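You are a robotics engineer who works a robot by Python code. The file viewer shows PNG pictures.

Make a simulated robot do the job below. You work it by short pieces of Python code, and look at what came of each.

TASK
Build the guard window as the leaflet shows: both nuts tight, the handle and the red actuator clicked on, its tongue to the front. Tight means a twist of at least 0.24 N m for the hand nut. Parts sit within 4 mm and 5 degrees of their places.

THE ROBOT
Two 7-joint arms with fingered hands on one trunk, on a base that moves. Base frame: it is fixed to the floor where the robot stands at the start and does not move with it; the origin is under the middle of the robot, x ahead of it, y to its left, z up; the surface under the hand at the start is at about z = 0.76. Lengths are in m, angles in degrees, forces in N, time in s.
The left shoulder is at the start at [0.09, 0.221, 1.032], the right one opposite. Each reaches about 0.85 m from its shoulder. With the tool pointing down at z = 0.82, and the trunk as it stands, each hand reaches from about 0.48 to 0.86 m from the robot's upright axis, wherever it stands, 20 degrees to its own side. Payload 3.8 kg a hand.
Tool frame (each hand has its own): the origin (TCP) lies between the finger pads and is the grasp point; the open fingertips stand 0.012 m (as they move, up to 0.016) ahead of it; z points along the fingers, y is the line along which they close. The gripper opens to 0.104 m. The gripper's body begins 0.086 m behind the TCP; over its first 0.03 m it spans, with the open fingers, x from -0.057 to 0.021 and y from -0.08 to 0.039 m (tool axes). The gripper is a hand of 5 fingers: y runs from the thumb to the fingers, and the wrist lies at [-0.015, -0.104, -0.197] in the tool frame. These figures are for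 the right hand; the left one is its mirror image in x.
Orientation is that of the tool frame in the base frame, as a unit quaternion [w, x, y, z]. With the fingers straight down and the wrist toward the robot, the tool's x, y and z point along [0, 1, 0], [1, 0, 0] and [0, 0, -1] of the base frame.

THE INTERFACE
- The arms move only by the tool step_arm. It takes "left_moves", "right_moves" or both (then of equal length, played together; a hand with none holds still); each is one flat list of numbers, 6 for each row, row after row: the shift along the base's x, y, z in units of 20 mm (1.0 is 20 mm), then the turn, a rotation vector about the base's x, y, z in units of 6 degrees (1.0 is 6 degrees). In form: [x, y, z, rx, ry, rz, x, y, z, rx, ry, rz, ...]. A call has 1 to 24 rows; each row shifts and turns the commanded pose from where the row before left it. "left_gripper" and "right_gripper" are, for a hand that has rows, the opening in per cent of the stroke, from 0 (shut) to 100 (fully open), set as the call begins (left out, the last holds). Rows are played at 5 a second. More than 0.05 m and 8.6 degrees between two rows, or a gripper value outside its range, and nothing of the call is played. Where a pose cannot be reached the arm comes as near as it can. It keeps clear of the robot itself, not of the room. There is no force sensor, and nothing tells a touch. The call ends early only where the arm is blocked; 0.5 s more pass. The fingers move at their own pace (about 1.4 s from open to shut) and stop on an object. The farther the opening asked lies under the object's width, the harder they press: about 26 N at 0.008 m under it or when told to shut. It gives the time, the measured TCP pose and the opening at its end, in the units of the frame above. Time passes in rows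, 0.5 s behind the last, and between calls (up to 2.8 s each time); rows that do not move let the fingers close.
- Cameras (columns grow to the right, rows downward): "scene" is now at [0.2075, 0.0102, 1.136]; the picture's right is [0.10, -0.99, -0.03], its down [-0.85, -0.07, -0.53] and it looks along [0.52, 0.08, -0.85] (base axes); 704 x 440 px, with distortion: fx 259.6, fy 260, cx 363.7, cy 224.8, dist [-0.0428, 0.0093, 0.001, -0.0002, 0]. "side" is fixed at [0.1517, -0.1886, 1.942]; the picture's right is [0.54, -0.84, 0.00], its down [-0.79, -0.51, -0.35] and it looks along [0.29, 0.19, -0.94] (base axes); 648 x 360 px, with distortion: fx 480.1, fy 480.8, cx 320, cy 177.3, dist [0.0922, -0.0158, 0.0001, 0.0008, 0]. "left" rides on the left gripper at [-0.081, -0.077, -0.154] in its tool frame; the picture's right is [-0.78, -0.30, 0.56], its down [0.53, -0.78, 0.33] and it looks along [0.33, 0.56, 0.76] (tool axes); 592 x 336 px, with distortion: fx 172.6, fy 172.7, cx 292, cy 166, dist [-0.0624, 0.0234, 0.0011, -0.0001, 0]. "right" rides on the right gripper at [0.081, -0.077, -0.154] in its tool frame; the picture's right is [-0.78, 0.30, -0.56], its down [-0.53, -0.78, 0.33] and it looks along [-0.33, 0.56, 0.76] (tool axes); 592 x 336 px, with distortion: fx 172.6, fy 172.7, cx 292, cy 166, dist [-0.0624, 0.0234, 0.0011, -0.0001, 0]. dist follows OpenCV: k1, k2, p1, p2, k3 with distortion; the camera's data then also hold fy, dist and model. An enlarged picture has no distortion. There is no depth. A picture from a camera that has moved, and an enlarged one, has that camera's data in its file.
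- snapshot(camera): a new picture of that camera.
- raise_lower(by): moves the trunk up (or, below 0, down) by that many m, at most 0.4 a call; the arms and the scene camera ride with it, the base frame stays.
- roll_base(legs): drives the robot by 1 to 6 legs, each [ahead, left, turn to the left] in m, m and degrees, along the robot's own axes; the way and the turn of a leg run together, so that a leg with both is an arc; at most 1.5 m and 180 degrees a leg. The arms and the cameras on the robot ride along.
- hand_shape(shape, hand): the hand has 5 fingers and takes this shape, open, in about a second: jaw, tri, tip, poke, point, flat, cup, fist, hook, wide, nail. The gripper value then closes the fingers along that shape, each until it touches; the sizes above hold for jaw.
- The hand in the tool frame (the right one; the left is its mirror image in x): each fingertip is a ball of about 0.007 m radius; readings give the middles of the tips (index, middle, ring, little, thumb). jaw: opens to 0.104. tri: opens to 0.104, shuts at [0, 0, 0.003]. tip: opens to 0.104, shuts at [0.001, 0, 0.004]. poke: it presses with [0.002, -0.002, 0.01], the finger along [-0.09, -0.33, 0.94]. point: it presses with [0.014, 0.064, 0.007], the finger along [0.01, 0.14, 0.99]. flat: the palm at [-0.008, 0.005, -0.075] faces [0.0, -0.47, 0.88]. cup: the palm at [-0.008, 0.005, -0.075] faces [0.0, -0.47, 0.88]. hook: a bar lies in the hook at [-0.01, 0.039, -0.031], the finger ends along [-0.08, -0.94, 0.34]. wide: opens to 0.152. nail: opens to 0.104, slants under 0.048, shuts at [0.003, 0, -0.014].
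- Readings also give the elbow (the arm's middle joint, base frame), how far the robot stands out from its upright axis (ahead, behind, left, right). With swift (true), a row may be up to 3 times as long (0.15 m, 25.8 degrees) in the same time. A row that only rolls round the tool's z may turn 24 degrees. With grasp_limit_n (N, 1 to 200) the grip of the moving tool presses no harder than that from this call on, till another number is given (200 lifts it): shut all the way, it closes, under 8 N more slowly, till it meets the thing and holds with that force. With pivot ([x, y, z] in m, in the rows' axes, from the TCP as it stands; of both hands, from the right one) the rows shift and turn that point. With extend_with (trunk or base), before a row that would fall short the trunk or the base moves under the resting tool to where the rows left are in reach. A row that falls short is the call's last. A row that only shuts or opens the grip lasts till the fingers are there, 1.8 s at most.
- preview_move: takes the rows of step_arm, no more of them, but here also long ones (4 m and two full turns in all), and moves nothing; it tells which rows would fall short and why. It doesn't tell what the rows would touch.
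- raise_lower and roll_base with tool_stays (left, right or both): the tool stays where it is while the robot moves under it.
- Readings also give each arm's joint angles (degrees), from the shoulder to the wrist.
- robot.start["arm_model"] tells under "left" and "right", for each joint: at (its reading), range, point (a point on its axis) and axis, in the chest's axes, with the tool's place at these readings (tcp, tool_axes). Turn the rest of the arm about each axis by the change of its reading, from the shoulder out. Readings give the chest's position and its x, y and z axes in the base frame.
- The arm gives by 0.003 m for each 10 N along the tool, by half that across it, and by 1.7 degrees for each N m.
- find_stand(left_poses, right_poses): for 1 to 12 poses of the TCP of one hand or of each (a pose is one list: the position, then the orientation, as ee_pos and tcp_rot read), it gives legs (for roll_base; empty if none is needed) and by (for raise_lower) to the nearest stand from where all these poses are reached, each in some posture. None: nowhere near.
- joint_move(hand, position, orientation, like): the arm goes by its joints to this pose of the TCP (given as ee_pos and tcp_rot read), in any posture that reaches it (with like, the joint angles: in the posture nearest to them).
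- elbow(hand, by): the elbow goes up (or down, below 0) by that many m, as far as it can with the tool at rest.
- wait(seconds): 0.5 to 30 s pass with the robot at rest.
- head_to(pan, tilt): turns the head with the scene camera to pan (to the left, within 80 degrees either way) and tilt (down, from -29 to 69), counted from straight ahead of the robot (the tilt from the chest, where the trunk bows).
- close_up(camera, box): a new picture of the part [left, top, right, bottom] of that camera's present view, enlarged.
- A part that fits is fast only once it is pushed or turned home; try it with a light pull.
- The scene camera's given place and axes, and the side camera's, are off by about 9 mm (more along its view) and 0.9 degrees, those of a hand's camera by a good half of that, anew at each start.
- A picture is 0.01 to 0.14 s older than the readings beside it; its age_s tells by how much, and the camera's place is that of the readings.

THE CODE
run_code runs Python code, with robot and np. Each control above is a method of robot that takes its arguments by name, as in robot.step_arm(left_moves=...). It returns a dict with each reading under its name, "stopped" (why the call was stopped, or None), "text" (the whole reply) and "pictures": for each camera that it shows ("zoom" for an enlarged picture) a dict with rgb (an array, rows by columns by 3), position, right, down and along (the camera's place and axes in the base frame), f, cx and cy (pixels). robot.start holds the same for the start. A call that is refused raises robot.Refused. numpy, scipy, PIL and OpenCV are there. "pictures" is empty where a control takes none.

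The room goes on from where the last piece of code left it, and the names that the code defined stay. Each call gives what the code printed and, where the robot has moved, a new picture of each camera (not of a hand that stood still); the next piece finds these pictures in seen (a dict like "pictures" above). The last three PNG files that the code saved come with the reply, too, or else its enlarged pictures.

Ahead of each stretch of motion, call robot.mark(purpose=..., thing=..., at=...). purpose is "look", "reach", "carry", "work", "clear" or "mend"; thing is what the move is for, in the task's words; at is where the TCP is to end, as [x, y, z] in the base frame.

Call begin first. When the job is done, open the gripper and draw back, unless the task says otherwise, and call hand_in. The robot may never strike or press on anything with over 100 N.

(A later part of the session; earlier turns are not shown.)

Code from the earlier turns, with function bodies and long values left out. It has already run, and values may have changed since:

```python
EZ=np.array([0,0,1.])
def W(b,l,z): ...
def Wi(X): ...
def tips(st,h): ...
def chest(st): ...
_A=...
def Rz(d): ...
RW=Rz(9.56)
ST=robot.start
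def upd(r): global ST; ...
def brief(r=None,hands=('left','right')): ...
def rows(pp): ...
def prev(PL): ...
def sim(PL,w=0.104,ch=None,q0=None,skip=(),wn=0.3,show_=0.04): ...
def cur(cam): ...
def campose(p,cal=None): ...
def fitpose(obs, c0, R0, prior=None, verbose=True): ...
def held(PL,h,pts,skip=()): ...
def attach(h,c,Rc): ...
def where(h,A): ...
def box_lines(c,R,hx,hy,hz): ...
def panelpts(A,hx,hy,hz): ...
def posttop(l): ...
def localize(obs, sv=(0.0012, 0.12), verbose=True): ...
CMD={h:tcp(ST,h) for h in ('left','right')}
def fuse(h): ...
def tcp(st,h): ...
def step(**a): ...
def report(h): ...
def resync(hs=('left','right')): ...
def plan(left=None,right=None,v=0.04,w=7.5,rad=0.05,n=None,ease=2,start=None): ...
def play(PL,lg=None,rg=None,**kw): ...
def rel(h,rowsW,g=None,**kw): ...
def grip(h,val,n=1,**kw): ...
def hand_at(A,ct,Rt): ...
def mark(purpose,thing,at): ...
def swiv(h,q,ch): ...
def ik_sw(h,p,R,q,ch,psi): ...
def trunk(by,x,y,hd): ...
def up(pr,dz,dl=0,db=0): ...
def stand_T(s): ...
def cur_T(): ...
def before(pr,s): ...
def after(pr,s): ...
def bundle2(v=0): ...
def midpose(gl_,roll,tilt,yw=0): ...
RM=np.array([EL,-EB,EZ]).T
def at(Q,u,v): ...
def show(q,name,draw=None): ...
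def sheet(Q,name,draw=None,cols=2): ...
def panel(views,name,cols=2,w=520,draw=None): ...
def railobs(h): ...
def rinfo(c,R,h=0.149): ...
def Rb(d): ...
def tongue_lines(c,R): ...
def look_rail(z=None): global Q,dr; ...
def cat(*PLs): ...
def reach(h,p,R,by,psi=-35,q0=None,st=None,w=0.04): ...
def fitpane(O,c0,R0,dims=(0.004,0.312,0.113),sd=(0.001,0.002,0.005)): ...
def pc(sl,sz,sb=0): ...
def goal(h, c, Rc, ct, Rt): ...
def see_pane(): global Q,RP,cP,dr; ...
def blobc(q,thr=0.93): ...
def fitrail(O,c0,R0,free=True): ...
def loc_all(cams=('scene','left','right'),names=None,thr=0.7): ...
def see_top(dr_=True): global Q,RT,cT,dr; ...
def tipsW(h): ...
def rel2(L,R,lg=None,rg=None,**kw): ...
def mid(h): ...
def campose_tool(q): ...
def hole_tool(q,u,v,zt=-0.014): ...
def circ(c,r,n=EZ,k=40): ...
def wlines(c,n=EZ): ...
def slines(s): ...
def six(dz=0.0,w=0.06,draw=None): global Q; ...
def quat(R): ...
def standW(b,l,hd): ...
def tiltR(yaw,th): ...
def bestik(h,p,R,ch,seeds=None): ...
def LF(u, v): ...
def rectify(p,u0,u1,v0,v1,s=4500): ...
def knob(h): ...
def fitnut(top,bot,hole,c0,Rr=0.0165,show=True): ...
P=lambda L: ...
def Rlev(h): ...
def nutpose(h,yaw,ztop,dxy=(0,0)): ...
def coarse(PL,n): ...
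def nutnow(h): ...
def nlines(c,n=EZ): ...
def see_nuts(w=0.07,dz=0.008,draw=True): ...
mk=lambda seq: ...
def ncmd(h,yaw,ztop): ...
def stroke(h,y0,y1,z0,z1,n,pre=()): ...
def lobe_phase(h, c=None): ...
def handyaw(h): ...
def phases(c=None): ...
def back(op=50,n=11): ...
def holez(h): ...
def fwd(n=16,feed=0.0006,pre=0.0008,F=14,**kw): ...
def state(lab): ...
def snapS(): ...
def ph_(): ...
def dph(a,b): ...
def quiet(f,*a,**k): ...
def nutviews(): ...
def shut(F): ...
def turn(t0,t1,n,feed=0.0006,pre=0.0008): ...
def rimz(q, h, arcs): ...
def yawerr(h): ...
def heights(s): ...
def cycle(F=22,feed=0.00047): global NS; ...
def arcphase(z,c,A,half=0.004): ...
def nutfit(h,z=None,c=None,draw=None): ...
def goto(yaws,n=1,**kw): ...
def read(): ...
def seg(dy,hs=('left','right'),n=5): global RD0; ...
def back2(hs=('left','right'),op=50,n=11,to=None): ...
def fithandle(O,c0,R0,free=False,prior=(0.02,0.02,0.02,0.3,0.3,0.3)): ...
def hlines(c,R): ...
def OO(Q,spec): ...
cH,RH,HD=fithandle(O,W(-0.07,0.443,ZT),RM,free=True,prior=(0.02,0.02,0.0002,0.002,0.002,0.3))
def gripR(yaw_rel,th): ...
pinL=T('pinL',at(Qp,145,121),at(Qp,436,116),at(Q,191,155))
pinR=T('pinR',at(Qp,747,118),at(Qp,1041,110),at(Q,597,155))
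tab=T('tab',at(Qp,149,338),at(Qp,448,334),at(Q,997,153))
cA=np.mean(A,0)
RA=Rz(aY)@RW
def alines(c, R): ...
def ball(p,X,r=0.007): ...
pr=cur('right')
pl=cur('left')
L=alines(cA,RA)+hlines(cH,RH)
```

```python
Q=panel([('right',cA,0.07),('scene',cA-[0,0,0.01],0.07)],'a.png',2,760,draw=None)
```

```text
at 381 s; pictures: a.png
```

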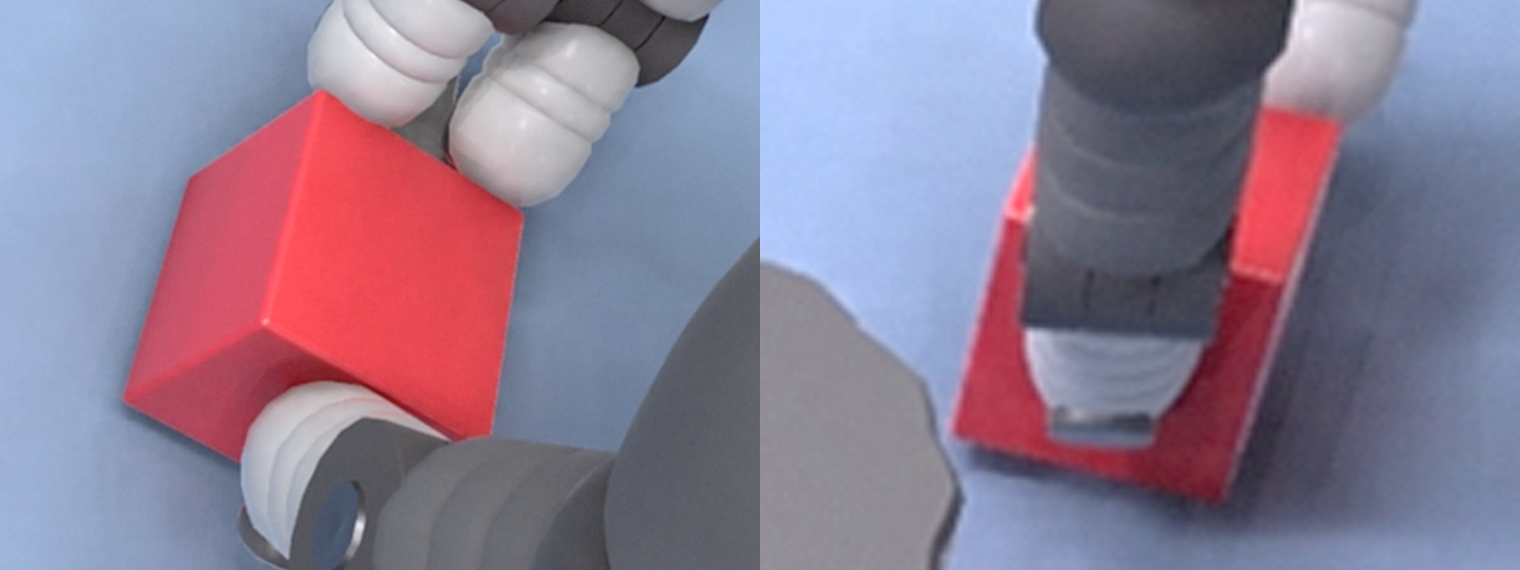

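```python
a_=0.0128; h_=0.024
CN={'FLT':(a_,a_,0),'BLT':(-a_,a_,0),'FRT':(a_,-a_,0),'BRT':(-a_,-a_,0),'FLB':(a_,a_,-h_),'BLB':(-a_,a_,-h_),'FRB':(a_,-a_,-h_),'BRB':(-a_,-a_,-h_)}
def AO(Q,spec): return [(CN[k],*at(Q,*p)) for k,p in spec]
def showA(c,R):
    x=RW.T@R[:,0]; y=RW.T@R[:,1]
    print('top W',(Wi(c)*1000).round(1),'bottom W',(Wi(c-h_*R[:,2])*1000).round(1),'yaw',np.degrees(np.arctan2(x[1],x[0])).round(1),'tongue up',np.degrees(np.arcsin(x[2])).round(1),'left side up',np.degrees(np.arcsin(y[2])).round(1))
o1=AO(Q,[('FLT',(321,88)),('BLT',(265,322)),('FRT',(524,210)),('FLB',(188,178)),('BLB',(122,401))])
o2=AO(Q,[('BLT',(1004,212)),('BRT',(1286,279)),('FRT',(1342,121)),('BLB',(950,435)),('BRB',(1226,503))])
for o in (o1,o2,o1+o2):
    c,R=fitpose(o,cA,RA); showA(c,R)
cA1,RA1=c,R
tp=np.array(tips(ST,'right'))[[0,1,4]]; print(((tp-c)@R*1000).round(1))
```

```text
d mm [ 2.9948 -1.7128  0.4691] deg [0.3604 6.0831 1.6349] res mm [0.1 0.1 0.  0.  0. ]
top W [ 313.3 -239.9  784.2] bottom W [ 310.8 -239.4  760.3] yaw -12.2 tongue up -6.1 left side up -0.0
d mm [ 4.487  -0.3179 -0.0488] deg [-0.2655  5.9417  0.8105] res mm [0.2 0.1 0.3 0.3 0.4]
top W [ 315.  -238.8  783.7] bottom W [ 312.5 -238.5  759.8] yaw -13.0 tongue up -5.9 left side up -0.7
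d mm [ 1.8348 -0.4849  2.3345] deg [0.0954 5.9805 1.0711] res mm [0.2 0.4 0.2 0.2 0.4 0.4 0.3 0.5 0.2 0.3]
top W [ 312.3 -238.5  786.1] bottom W [ 309.9 -238.1  762.2] yaw -12.7 tongue up -6.0 left side up -0.3
[[ 17.9   9.6  -0.5]
 [ 19.   -9.2  -0.2]
 [-21.2   0.7  -5.9]]
at 381 s; pictures: none, as the robot has not moved
```

```python
AA=attach('right',cA1,RA1); AH=attach('left',cH,RH)
RAT=Rz(180)@RW   # actuator target frame: x to the front
cAT=np.array([tab[0],tab[1],1.0226]); cHT=(pinL+pinR)/2; cHT[2]=0.9986
pA,RhA=hand_at(AA,cAT,RAT); pH,RhH=hand_at(AH,cHT,RM)
print(Wi(pA)*1000,(RW.T@RhA).round(2)); print(Wi(pH)*1000,(RW.T@RhH).round(2))
print(_A['right'][5].T,_A['left'][5].T)
x,y,hd=ST['robot x, y, heading']; print(x,y,hd,chest(ST)[0],trunk(0.12,x,y,hd)[0])
for by in (0.2,0.25,0.31,0.34):
    ch=trunk(by,x,y,hd)
    for dz in (0,0.03):
        b=bestik('right',pA+[0,0,dz],RhA,ch); b2=bestik('left',pH+[0,0,dz],RhH,ch)
        print(by,dz,'R',None if b is None else (round(b[0],1),b[1].round(0)),'L',None if b2 is None else (round(b2[0],1),b2[1].round(0)))
```

```text
[   1.7249 -104.5596 1023.5078] [[-0.02 -0.99 -0.17]
 [-1.    0.02 -0.  ]
 [ 0.01  0.17 -0.99]]
[   0.7467    1.174  1045.3294] [[-0.  1. -0.]
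 [ 1.  0.  0.]
 [ 0. -0. -1.]]
[[ -66.  -23. -147.    2. -164. -115. -172.]
 [ 170.  147.  147.  144.  164.  115.  172.]] [[ -66.  -23. -147.    2. -164. -115. -172.]
 [ 170.  147.  147.  144.  164.  115.  172.]]
0.1105 -0.1691 17.6 [ 0.1134 -0.1664  1.1707] [ 0.1144 -0.1689  1.174 ]
0.2 0 R (np.float64(5.2), array([  85.,   11.,  -85.,   64.,  123., -110., -111.])) L (np.float64(10.2), array([ 45.,  42., -43., 134.,  36., -99.,  53.]))
0.2 0.03 R (np.float64(3.8), array([  88.,   11.,  -85.,   65.,  127., -111., -109.])) L (np.float64(10.3), array([  51.,   42.,  -43.,  134.,   42., -102.,   54.]))
0.25 0 R (np.float64(6.1), array([  78.,    8.,  -86.,   57.,  118., -109., -117.])) L (np.float64(13.5), array([   7.,   -8.,  -14.,  130.,  -10., -101.,   -0.]))
0.25 0.03 R (np.float64(5.2), array([  81.,    9.,  -86.,   59.,  122., -110., -114.])) L (np.float64(12.6), array([ 40.,  42., -44., 131.,  33., -96.,  51.]))
0.31 0 R (np.float64(7.8), array([  72.,    3.,  -87.,   46.,  113., -107., -125.])) L (np.float64(18.7), array([  4.,  10., -20., 125.,   1., -90.,  16.]))
0.31 0.03 R (np.float64(6.7), array([  74.,    5.,  -87.,   50.,  115., -108., -121.])) L (np.float64(16.6), array([  8.,  10., -21., 127.,   2., -95.,  17.]))
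0.34 0 R (np.float64(8.6), array([  69.,   -0.,  -88.,   39.,  110., -106., -129.])) L (np.float64(21.6), array([  1.,   9., -20., 122.,  -0., -84.,  15.]))
0.34 0.03 R (np.float64(7.7), array([  71.,    3.,  -87.,   45.,  113., -107., -125.])) L (np.float64(19.0), array([  4.,  10., -20., 125.,   1., -90.,  16.]))
at 381 s; pictures: none, as the robot has not moved
```

```python
mark('carry','handle and red actuator',pH+[0,0,0.03])
Lr=[[0,0,0],[0,0,4],[0,0,10],[0,-3,18],[0,-8,20],[0,-8,16],[0,-4,7]]
Rr=[[0,0,0],[0,0,4],[-2,0,10],[-8,-2,18],[-14,-4,20],[-14,-4,16],[-6,-2,7]]
r=rel2(Lr,Rr,lg=0,rg=0,grasp_limit_n=18)
c1,R1=where('left',AH); c2,R2=where('right',AA)
L=alines(c2,R2)+hlines(c1,R1)
Q=panel([('left',c1+[0,0,0.03],0.16),('right',c2,0.08),('scene',c1+[0,0,0.03],0.18),('scene',c2,0.10)],'a.png',2,560,draw=L)
```

```text
left t 382.8 TCP W [-71.3 421.7 882.8] meas-cmd mm [-1.1  0.8 -1.7] deg [0.16 0.17 0.3 ] w 0.0108 q [38, 110, -60, 103, 119, -25, -26] elbW [-0.45   0.343  1.239] chest z 1.1707
right t 382.8 TCP W [ 267.7 -250.3  861. ] meas-cmd mm [ 0.8  0.2 -2.4] deg [-0.03  0.01 -0.17] w 0.0202 q [46, 17, -31, 84, 2, -82, 47] elbW [-0.113 -0.414  0.963] chest z 1.1707
at 383 s; pictures: scene, right, left, side, a.png
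```

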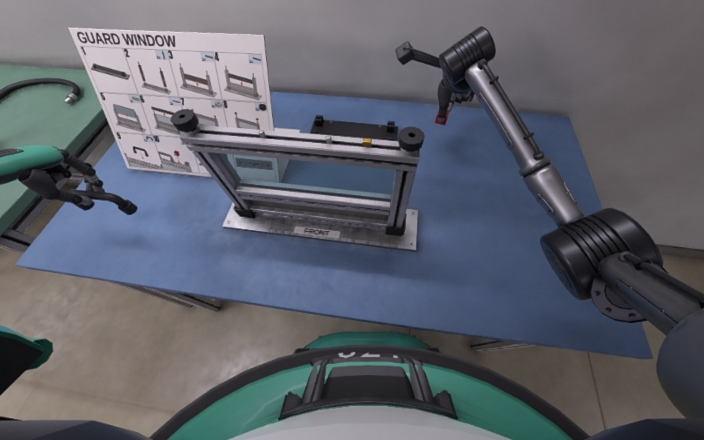

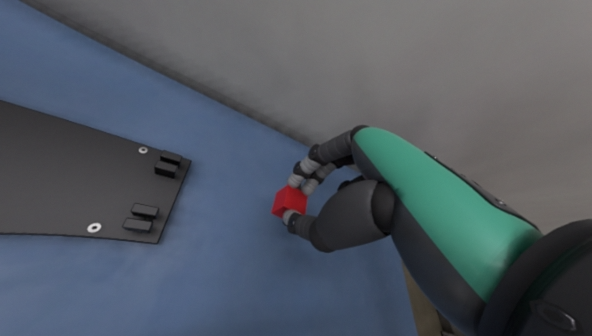

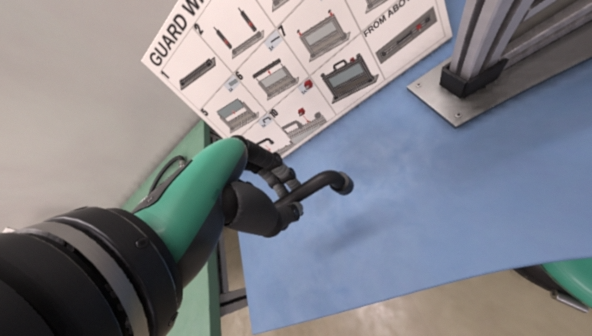

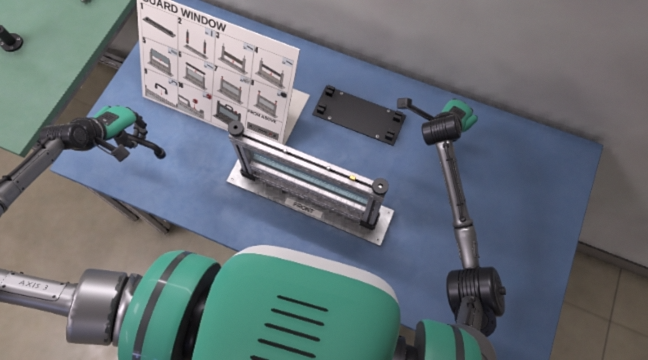

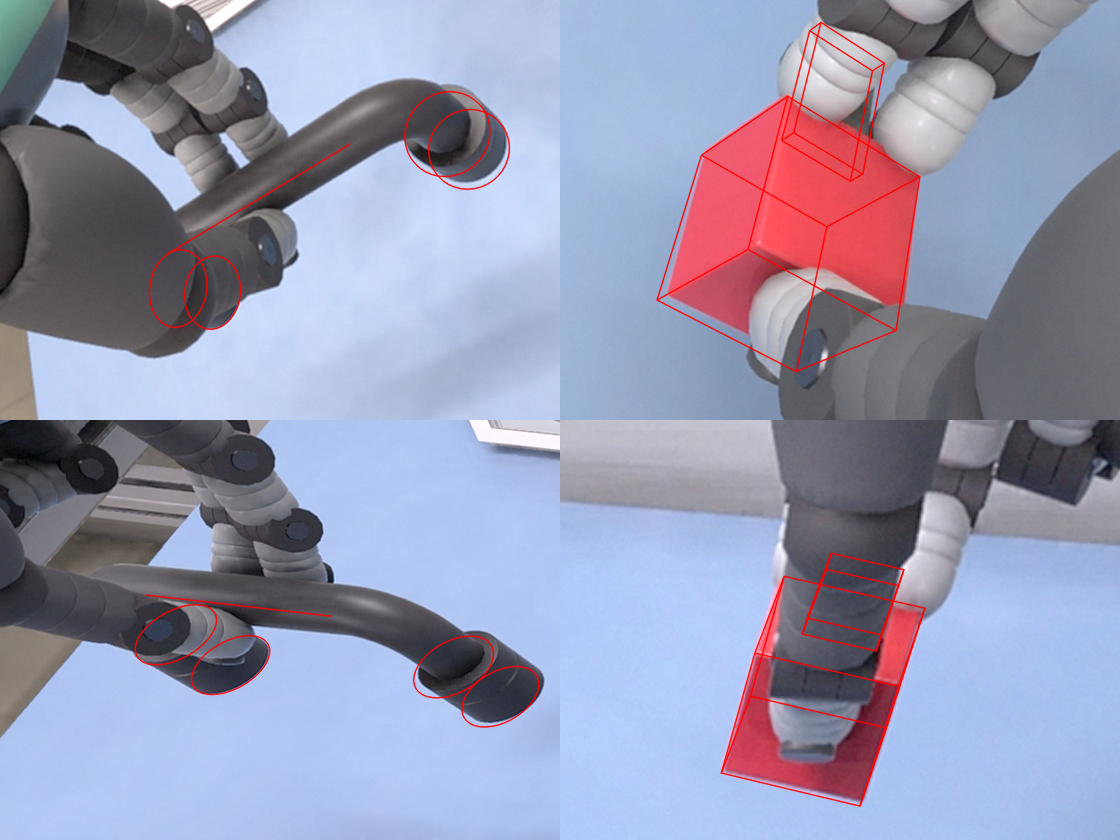

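```python
from PIL import Image
z=robot.close_up(camera='left',box=[240,60,400,160])['pictures']['zoom']; Image.fromarray(z['rgb']).save('a.png')
z=robot.close_up(camera='left',box=[310,0,460,110])['pictures']['zoom']; Image.fromarray(z['rgb']).save('b.png')
z=robot.close_up(camera='side',box=[135,60,295,140])['pictures']['zoom']; Image.fromarray(z['rgb']).save('c.png')
```

```text
at 383 s; pictures: a.png, b.png, c.png
```

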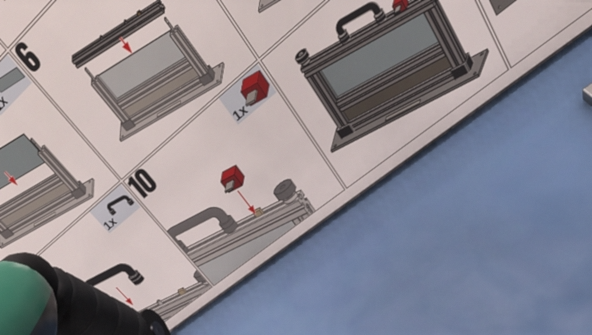

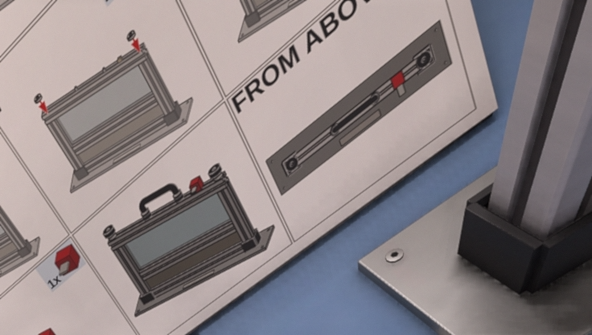

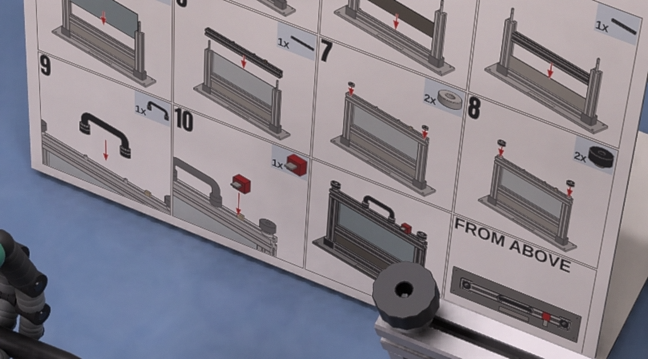

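```python
r=upd(robot.raise_lower(by=0.2)); print(r['stopped']); brief(); resync(); report('left'); report('right')
```

```text
None
t 385.8 stopped None base [0.1105, -0.1691, 17.6] chest [0.0809, -0.1772, 1.3723] pitch 0.1
left [0.3345, 0.4591, 1.0821] [-0.002, 0.642, 0.767, -0.001] w 0.0099 q [36.3, 101.1, -59.2, 97.0, 108.6, -31.1, -18.8] elb [-0.0458, 0.3221, 1.4066]
right [0.7792, -0.1462, 1.0605] [0.025, 0.733, 0.68, 0.023] w 0.0201 q [40.8, 5.8, -19.4, 72.0, -7.6, -76.8, 38.1] elb [0.3947, -0.3299, 1.1697]
left t 385.8 TCP W [ -68.9  421.6 1082. ] meas-cmd mm [0. 0. 0.] deg [0. 0. 0.] w 0.0099 q [36, 101, -59, 97, 109, -31, -19] elbW [-0.468  0.35   1.407] chest z 1.3723
right t 385.8 TCP W [ 267.4 -249.4 1060.1] meas-cmd mm [0. 0. 0.] deg [0. 0. 0.] w 0.0201 q [41, 6, -19, 72, -8, -77, 38] elbW [-0.142 -0.366  1.17 ] chest z 1.3723
at 386 s; pictures: scene, right, left, side
```

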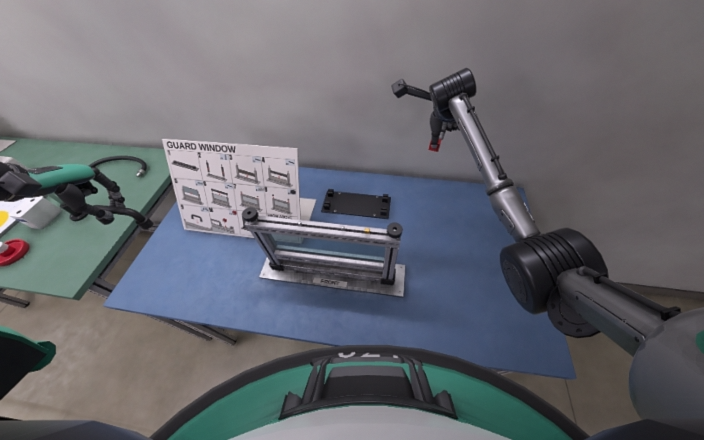

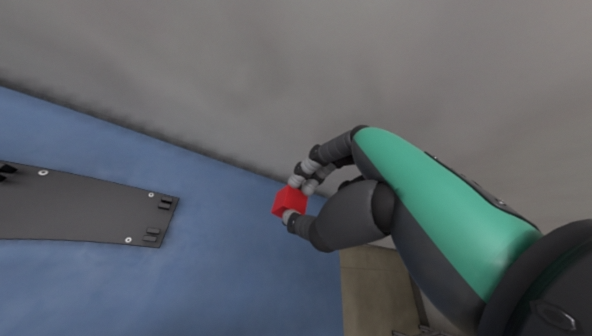

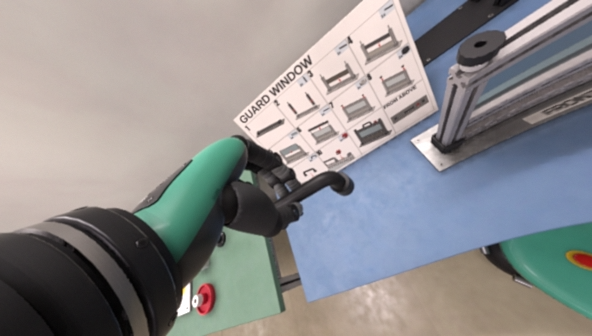

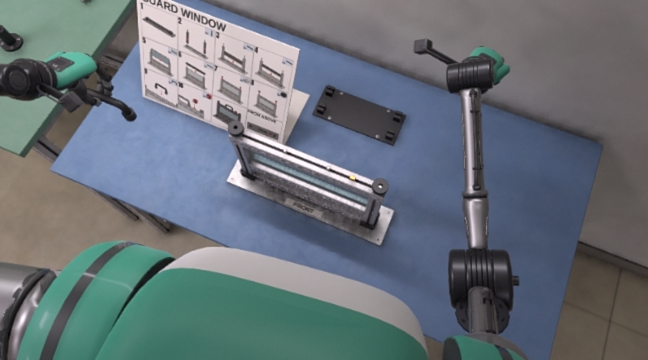

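```python
loc_all()
c1,R1=where('left',AH); c2,R2=where('right',AA)
L=alines(c2,R2)+hlines(c1,R1)
Q=panel([('left',c1+[0,0,0.03],0.16),('right',c2,0.08),('scene',c1+[0,0,0.03],0.18),('side',c1+[0,0,0.02],0.18)],'a.png',2,560,draw=L)
RL_=CMD['left'][1]
tiltA=lambda yaw,t: Rz(yaw)@gripR(0,t)
PL=plan(left=[(W(-0.05,0.25,1.098),RhH),(W(-0.005,0.08,1.095),RhH),(pH+[0,0,0.022],RhH)],
        right=[(W(0.18,-0.25,1.08),tiltA(45,4)),(W(0.09,-0.245,1.085),tiltA(110,5)),(W(0.02,-0.235,1.08),tiltA(170,6))],v=0.04,w=8)
sim(PL,{'left':0.012,'right':0.022},wn=0.0); prev(PL)
```

```text
0 scene pFL 1.15 [0.3 0.2] | 1 scene pFR 1.21 [0.1 0.2] | 2 scene pBR 1.21 [ 0.1 -0. ] | 3 scene rFL 0.83 [ 0.3 -0. ] | 4 scene rFR 0.82 [ 0.5 -0.2] | 5 scene rBL 0.84 [0.3 0.1] | 6 scene rBR 0.83 [ 0.5 -0.1] | 7 left pFL 1.14 [-0.4 -1.8] | 8 left pBL 1.17 [-0.1 -1.7] | 9 left rFL 0.95 [ 0.6 -2. ] | 10 left rFR 0.95 [ 0.5 -2.2] | 11 left rBR 0.9 [ 0.5 -2.3] | 12 right rFR 1.33 [-0.5  2.6] | 13 right rBL 1.31 [-2.1  2.7] | 14 right rBR 1.31 [-0.6  1.6] | 
scene shift W mm [ 0.2 -0.2 -0. ] rot W [0.02 0.01 0.01] res [ 0.  -0.3  0.2 -0.2  0.3  0.2 -0.1 -0.  -0.3  0.4  0.  -0.2 -0.2  0.2]
left shift W mm [-0.3  0.1 -0.1] rot W [0.01 0.05 0.03] res [ 0.2 -0.   0.  -0.  -0.5  0.2  0.2 -0.1  0.1  0.1]
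right shift W mm [ 0.4  0.1 -0.2] rot W [ 0.01 -0.03 -0.06] res [-0.1 -0.2  0.1 -0.2 -0.   0.4]
left n 25 ikerr 0.0 qend [ 41.  47. -59. 126.  28. -81.  58.] margin [ 99.  44.  88.  14.  56.  34. 114.] {'handle2': (np.float64(0.001), 'hand', 25)}
right n 25 ikerr 0.0 qend [  62.   30.  -64.   75.  102. -115. -113.] margin [96. 29. 83. 52. 62.  0. 59.] {}
25 rows; every row is in reach
left fingertips at the last pose, as now bent (base frame): [[0.485, 0.049, 1.065], [0.483, 0.066, 1.065], [0.463, 0.079, 1.134], [0.46, 0.091, 1.139], [0.459, 0.054, 1.066]]
right fingertips at the last pose, as now bent (base frame): [[0.515, -0.182, 1.08], [0.514, -0.165, 1.081], [0.544, -0.149, 1.147], [0.545, -0.137, 1.152], [0.55, -0.174, 1.077]]
at 386 s; pictures: scene, side, a.png
```

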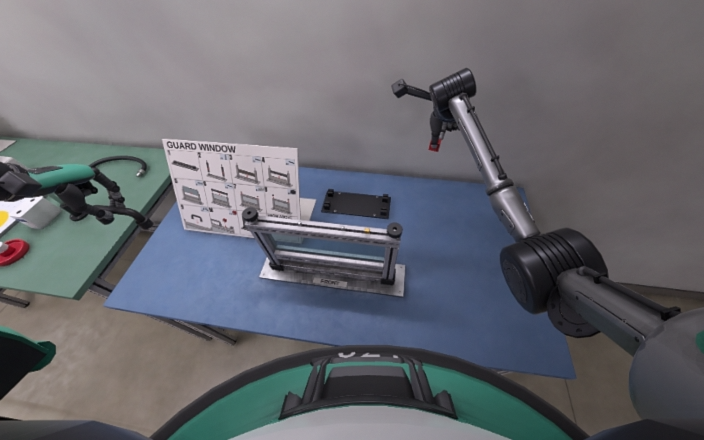

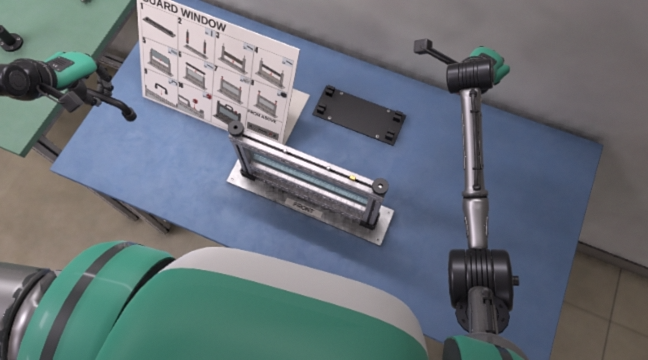

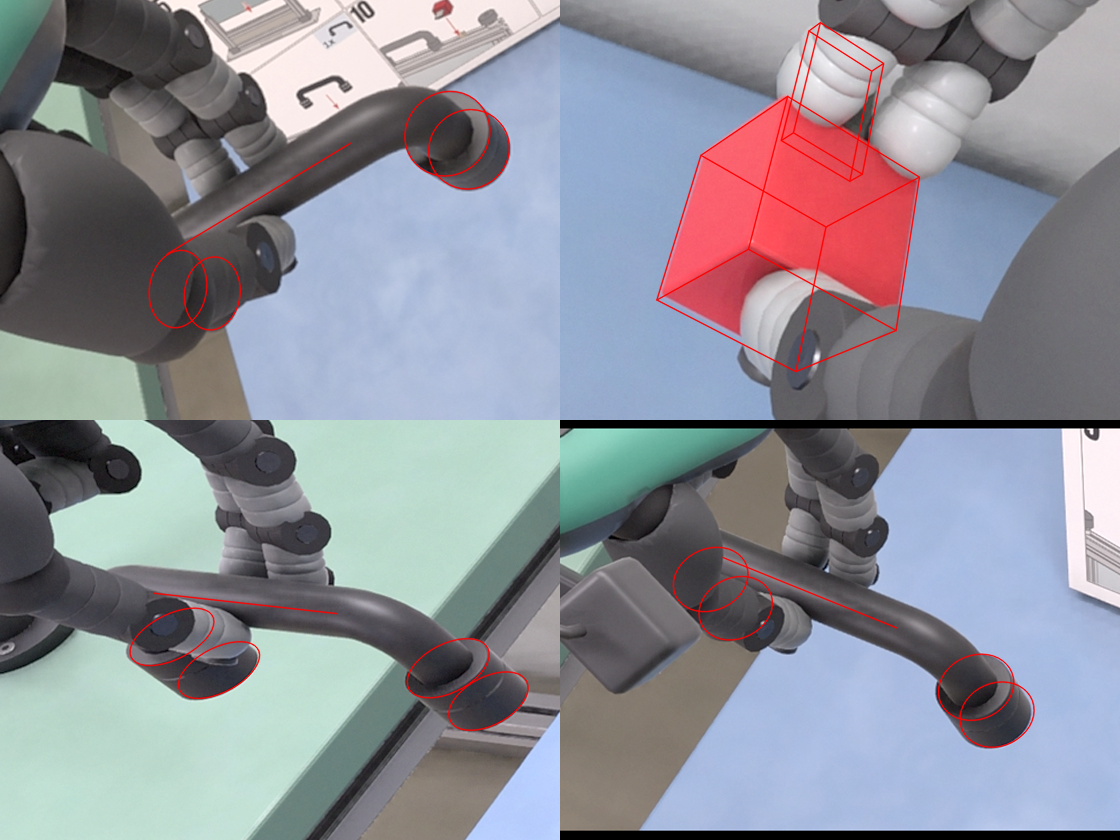

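```python
PL=plan(left=[(W(-0.05,0.25,1.098),RhH),(W(-0.005,0.08,1.095),RhH),(pH+[0,0,0.020],RhH)],
        right=[(W(0.18,-0.25,1.08),tiltA(45,4)),(W(0.09,-0.245,1.085),tiltA(110,5)),(W(0.02,-0.235,1.08),tiltA(170,6))],v=0.04,w=8.4,n=24)
print({h:(np.abs(np.linalg.norm(rows(PL[h])[:,:3],axis=1)).max()*20,np.linalg.norm(rows(PL[h])[:,3:],axis=1).max()*6) for h in PL})
held(PL,'left',[AH[0]+AH[1]@np.array([s*0.062,0,0]) for s in (1,-1)]+[AH[0]],skip=('handle2',))
if max(np.linalg.norm(rows(PL[h])[:,3:],axis=1).max()*6 for h in PL)<8.6:
    mark('carry','handle',pH+[0,0,0.02])
    r=play(PL); print(r['stopped'])
```

```text
{'left': (np.float64(19.665356696923347), np.float64(0.026382792455803224)), 'right': (np.float64(12.729405054502589), np.float64(8.358891651891456))}
held {'studL': (0.031, 18), 'pane': (0.047, 24), 'toprail': (0.02, 24), 'nutL': (0.021, 18)}
left t 391.2 TCP W [   1.7    1.7 1065.6] meas-cmd mm [1.  0.6 0.2] deg [ 0.1  -0.04 -0.18] w 0.0094 q [40, 47, -58, 126, 28, -81, 57] elbW [-0.296  0.278  1.215] chest z 1.371
right t 391.2 TCP W [  19.2 -235.8 1082.2] meas-cmd mm [-0.8 -0.8  2.2] deg [-0.01  0.25 -0.16] w 0.0198 q [69, 32, -74, 75, 110, -110, -114] elbW [-0.091 -0.47   1.285] chest z 1.371
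None
at 391 s; pictures: scene, right, left, side
```

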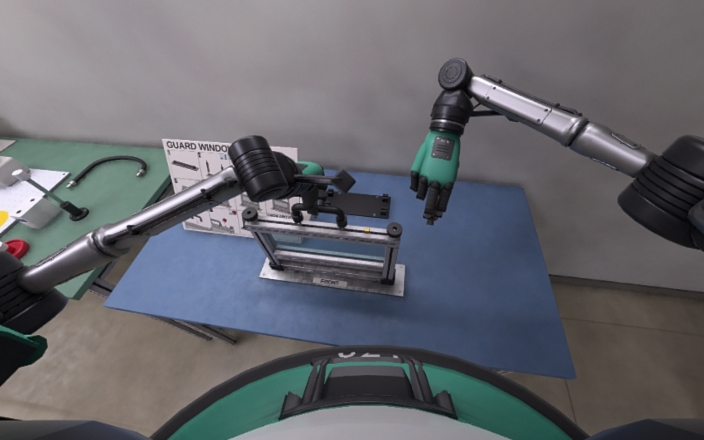

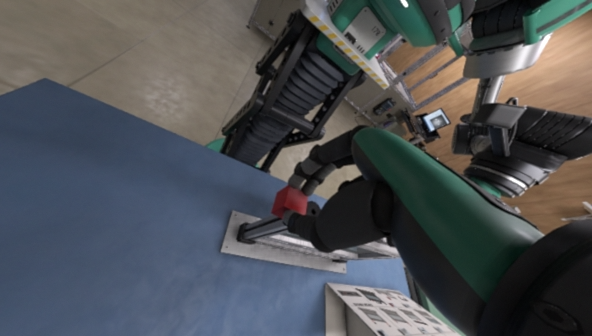

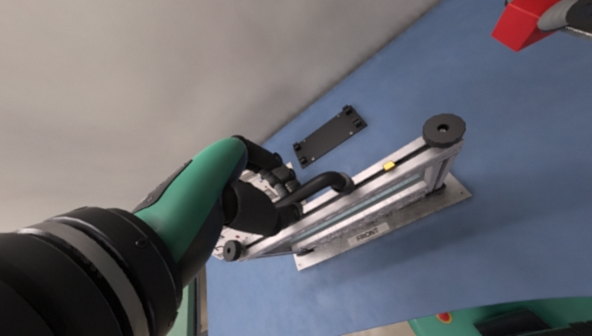

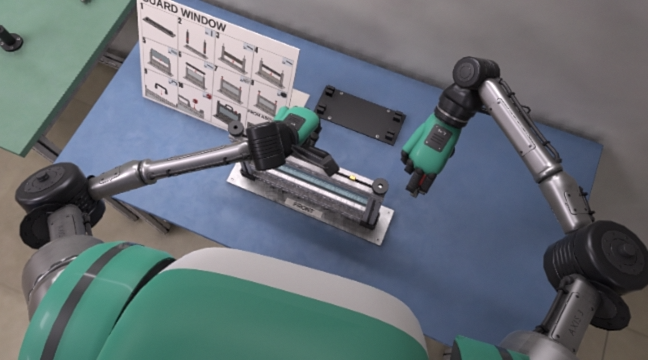

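```python
loc_all()
c1,R1=where('left',AH)
PINS=[circ(np.array([p[0],p[1],z]),0.00375,EZ) for p in (pinL,pinR) for z in (0.9986,1.004)]
L=hlines(c1,R1)+PINS
fL=c1+0.05*R1[:,0]; fR=c1-0.05*R1[:,0]
views=[('scene',fL,0.06),('scene',fR,0.06),('left',fL,0.07),('left',fR,0.06),('side',fR,0.08),('side',fL,0.08)]
Q=panel(views,'b.png',3,500,draw=L)
Q=panel(views,'a.png',3,500,draw=None)
```

```text
0 scene pFL 1.23 [0.2 0.1] | 1 scene pFR 1.2 [0.1 0.2] | 2 scene pBR 1.18 [ 0.1 -0.1] | 3 scene rFR 0.83 [ 0.3 -0. ] | 4 scene rBL 0.84 [0.2 0.1] | 5 scene rBR 0.8 [ 0.2 -0.1] | 6 left pFL 1.03 [ 2.4 -3.9] | 7 left pFR 1.18 [-1.5 -3.9] | 8 left rFL 0.82 [ 1.3 -1.5] | 9 left rFR 0.95 [ 0.6 -1.5] | 10 left rBR 0.78 [ 0.6 -1.1] | 11 right pBL 0.7 [ -2.9 -11.7] | 12 right pFR 1.08 [  0.6 -12.5] | 13 right pBR 1.18 [  1.7 -14.6] | 
scene shift W mm [ 0.1 -0.1  0. ] rot W [0.01 0.01 0.01] res [-0.  -0.1  0.2 -0.2  0.2  0.2 -0.2  0.1 -0.  -0.2 -0.1  0.2]
left shift W mm [-0.9  0.3  1.3] rot W [ 0.07  0.04 -0.02] res [-0.2  0.3 -0.   0.  -0.1 -0.1  0.1 -0.1  0.1 -0.1]
right shift W mm [3.2 0.4 0.2] rot W [ 0.07 -0.23 -0.09] res [ 0.2 -0.1  0.5  0.1 -0.5  0.4]
at 391 s; pictures: b.png, a.png
```

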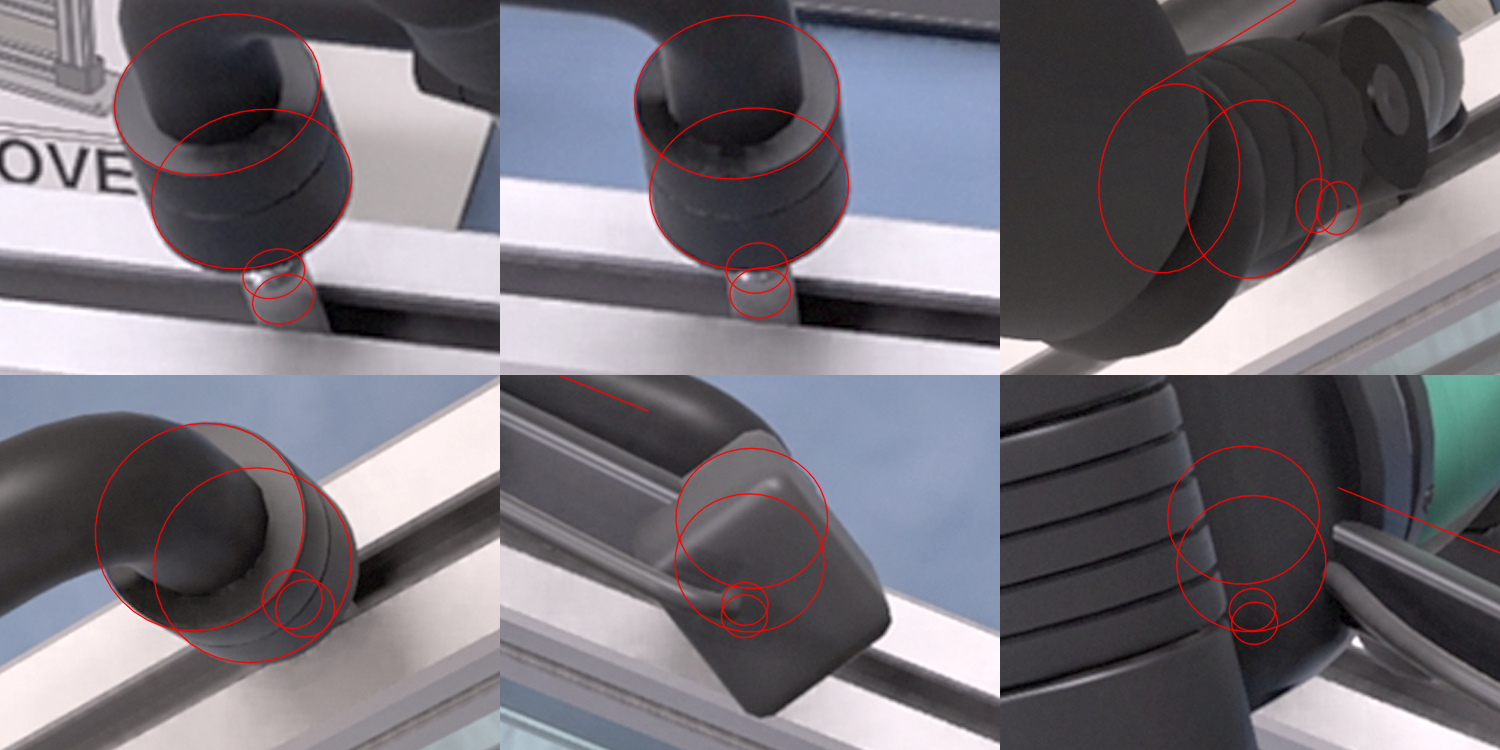

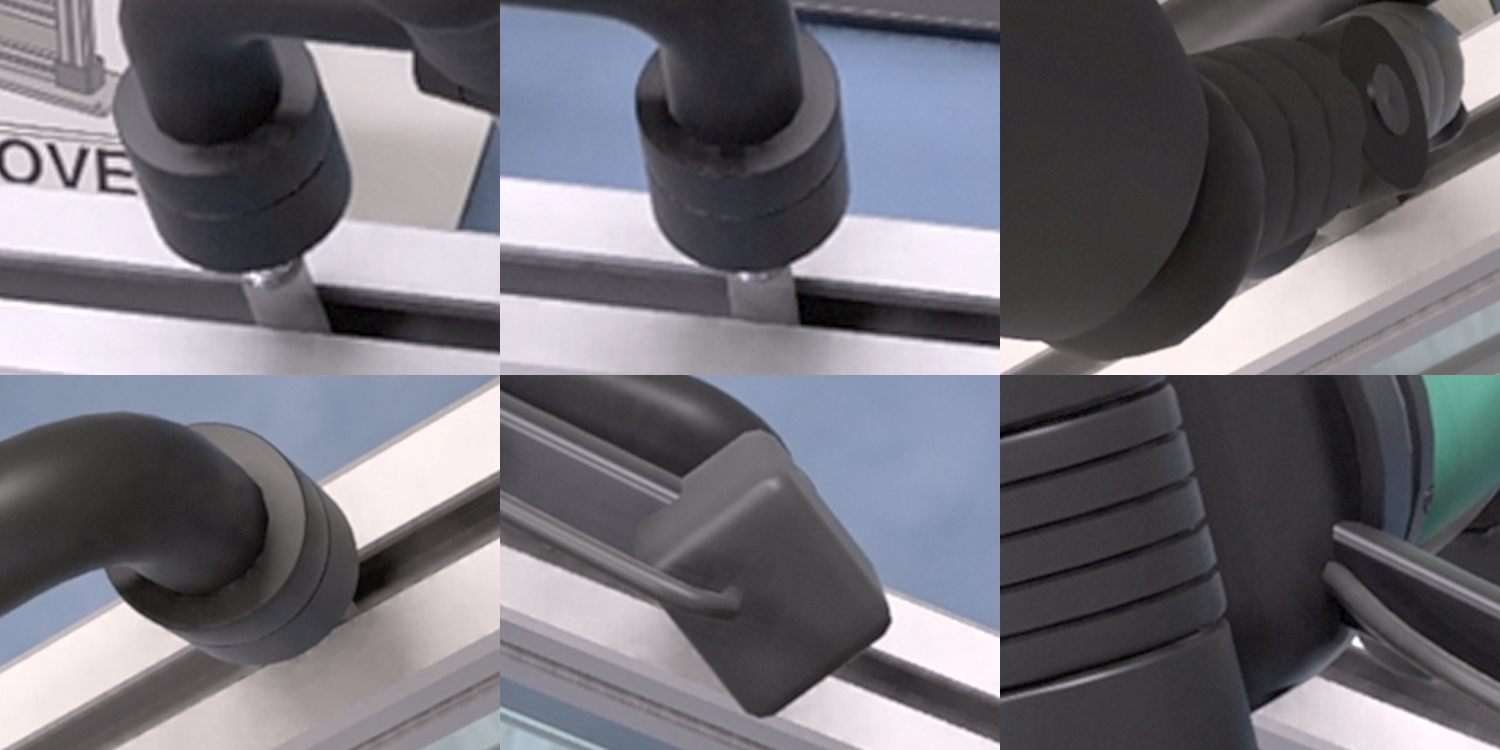

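```python
O=OO(Q,[(('ct',1),[(113,103),(195,176),(320,70)]),(('cb',1),[(165,243),(237,272),(300,255),(345,205)]),
 (('ct',-1),[(636,100),(728,180),(838,85),(820,42)]),(('cb',-1),[(657,220),(690,257),(745,271),(800,258),(840,220)]),
 (('ct',-1),[(215,422),(270,445),(305,520),(130,607),(108,572)]),(('cb',-1),[(358,565),(345,612),(300,652),(258,665)]),(('cb',1),[(1262,279),(1295,263)])])
c,R,_=fithandle(O,c1,R1); fithandle(O,c1,R1,free=True)
print('model',(Wi(fL)*1000).round(1),(Wi(fR)*1000).round(1))
Q2=panel([('scene',fL,0.045),('scene',fR,0.045),('left',fR,0.045),('left',tab,0.045)],'a.png',2,700,draw=hlines(c,R)+PINS+box_lines(tab-[0,0,0.004],RW,0.0035,0.006,0.004))
```

```text
feet L [   0.7   49.6 1020.5] R [   0.5  -50.4 1020.4] rot W [ 0.08  0.53 -0.11] dims [11.9 18.4  7.8 43.9 49.8] res [ 0.2 -0.1  0.1  0.   0.1  0.  -0.2  0.   0.2 -0.3  0.2 -0.1  0.   0.  -0.  -0.1  0.2 -0.1 -0.3 -0.  -0.3  0.2  0.2 -0.1  0.  -0.3  0.2]
feet L [   0.8   49.6 1020.4] R [   0.6  -50.4 1020.4] rot W [ 0.03  0.07 -0.15] dims [11.9 18.8  7.8 43.9 49.9] res [ 0.1 -0.   0.2  0.1  0.  -0.  -0.2  0.   0.2 -0.2  0.2 -0.   0.  -0.  -0.1 -0.2  0.2 -0.1 -0.2 -0.  -0.3  0.2  0.2 -0.1  0.1 -0.2  0.2]
model [   1.7   50.1 1019.9] [   1.4  -49.9 1019.6]
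at 391 s; pictures: a.png
```

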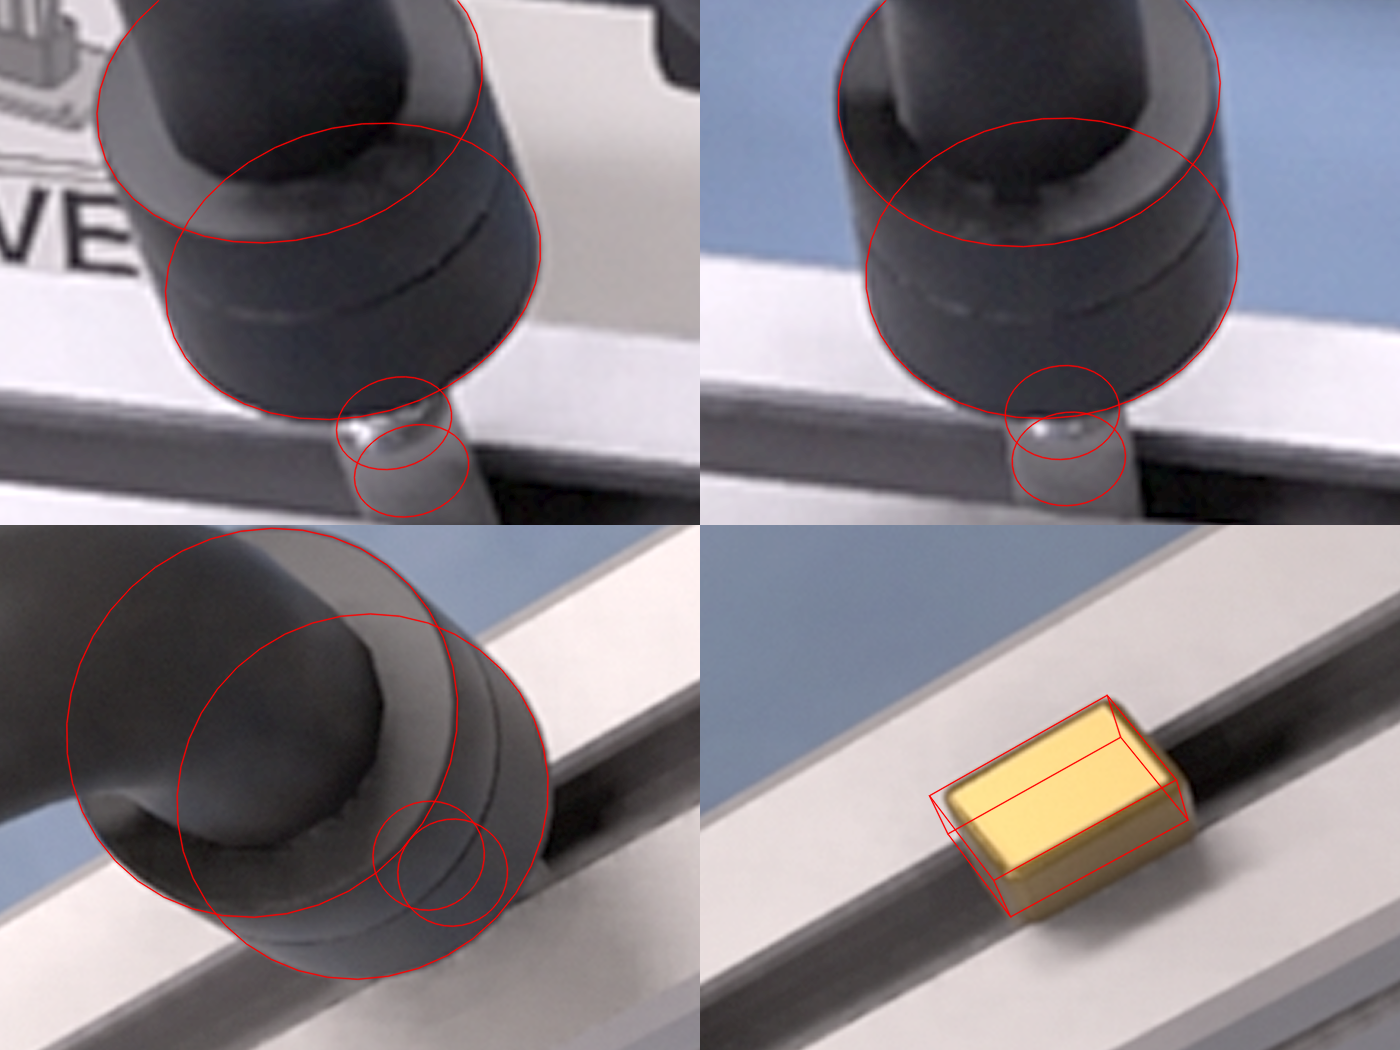

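```python
AH=attach('left',c,R)
mark('carry','handle',pH)
r=rel('left',[[0,0.3,-4],[0,0.05,-5],[0,0,-4],[0,0,-2.5],[0,0,-2]],g=0,grasp_limit_n=200)
c1,R1=where('left',AH); fL=c1+0.05*R1[:,0]; fR=c1-0.05*R1[:,0]; print((Wi(fL)*1000).round(1),(Wi(fR)*1000).round(1))
seat=hlines(cHT,RM)
Q=panel([('scene',fL+[0,0,0.006],0.06),('scene',fR+[0,0,0.006],0.06),('left',fR+[0,0,0.006],0.06),('left',c1+[0,0,0.04],0.1)],'a.png',2,700,draw=hlines(c1,R1))
```

```text
left t 392.4 TCP W [   1.1    1.8 1052.6] meas-cmd mm [0.3 0.2 4.7] deg [ 0.02 -0.3  -0.13] w 0.0084 q [39, 47, -59, 125, 26, -80, 58] elbW [-0.299  0.278  1.21 ] chest z 1.3707
[   0.1   50.5 1006.5] [   0.   -49.5 1006.6]
at 392 s; pictures: scene, left, side, a.png
```

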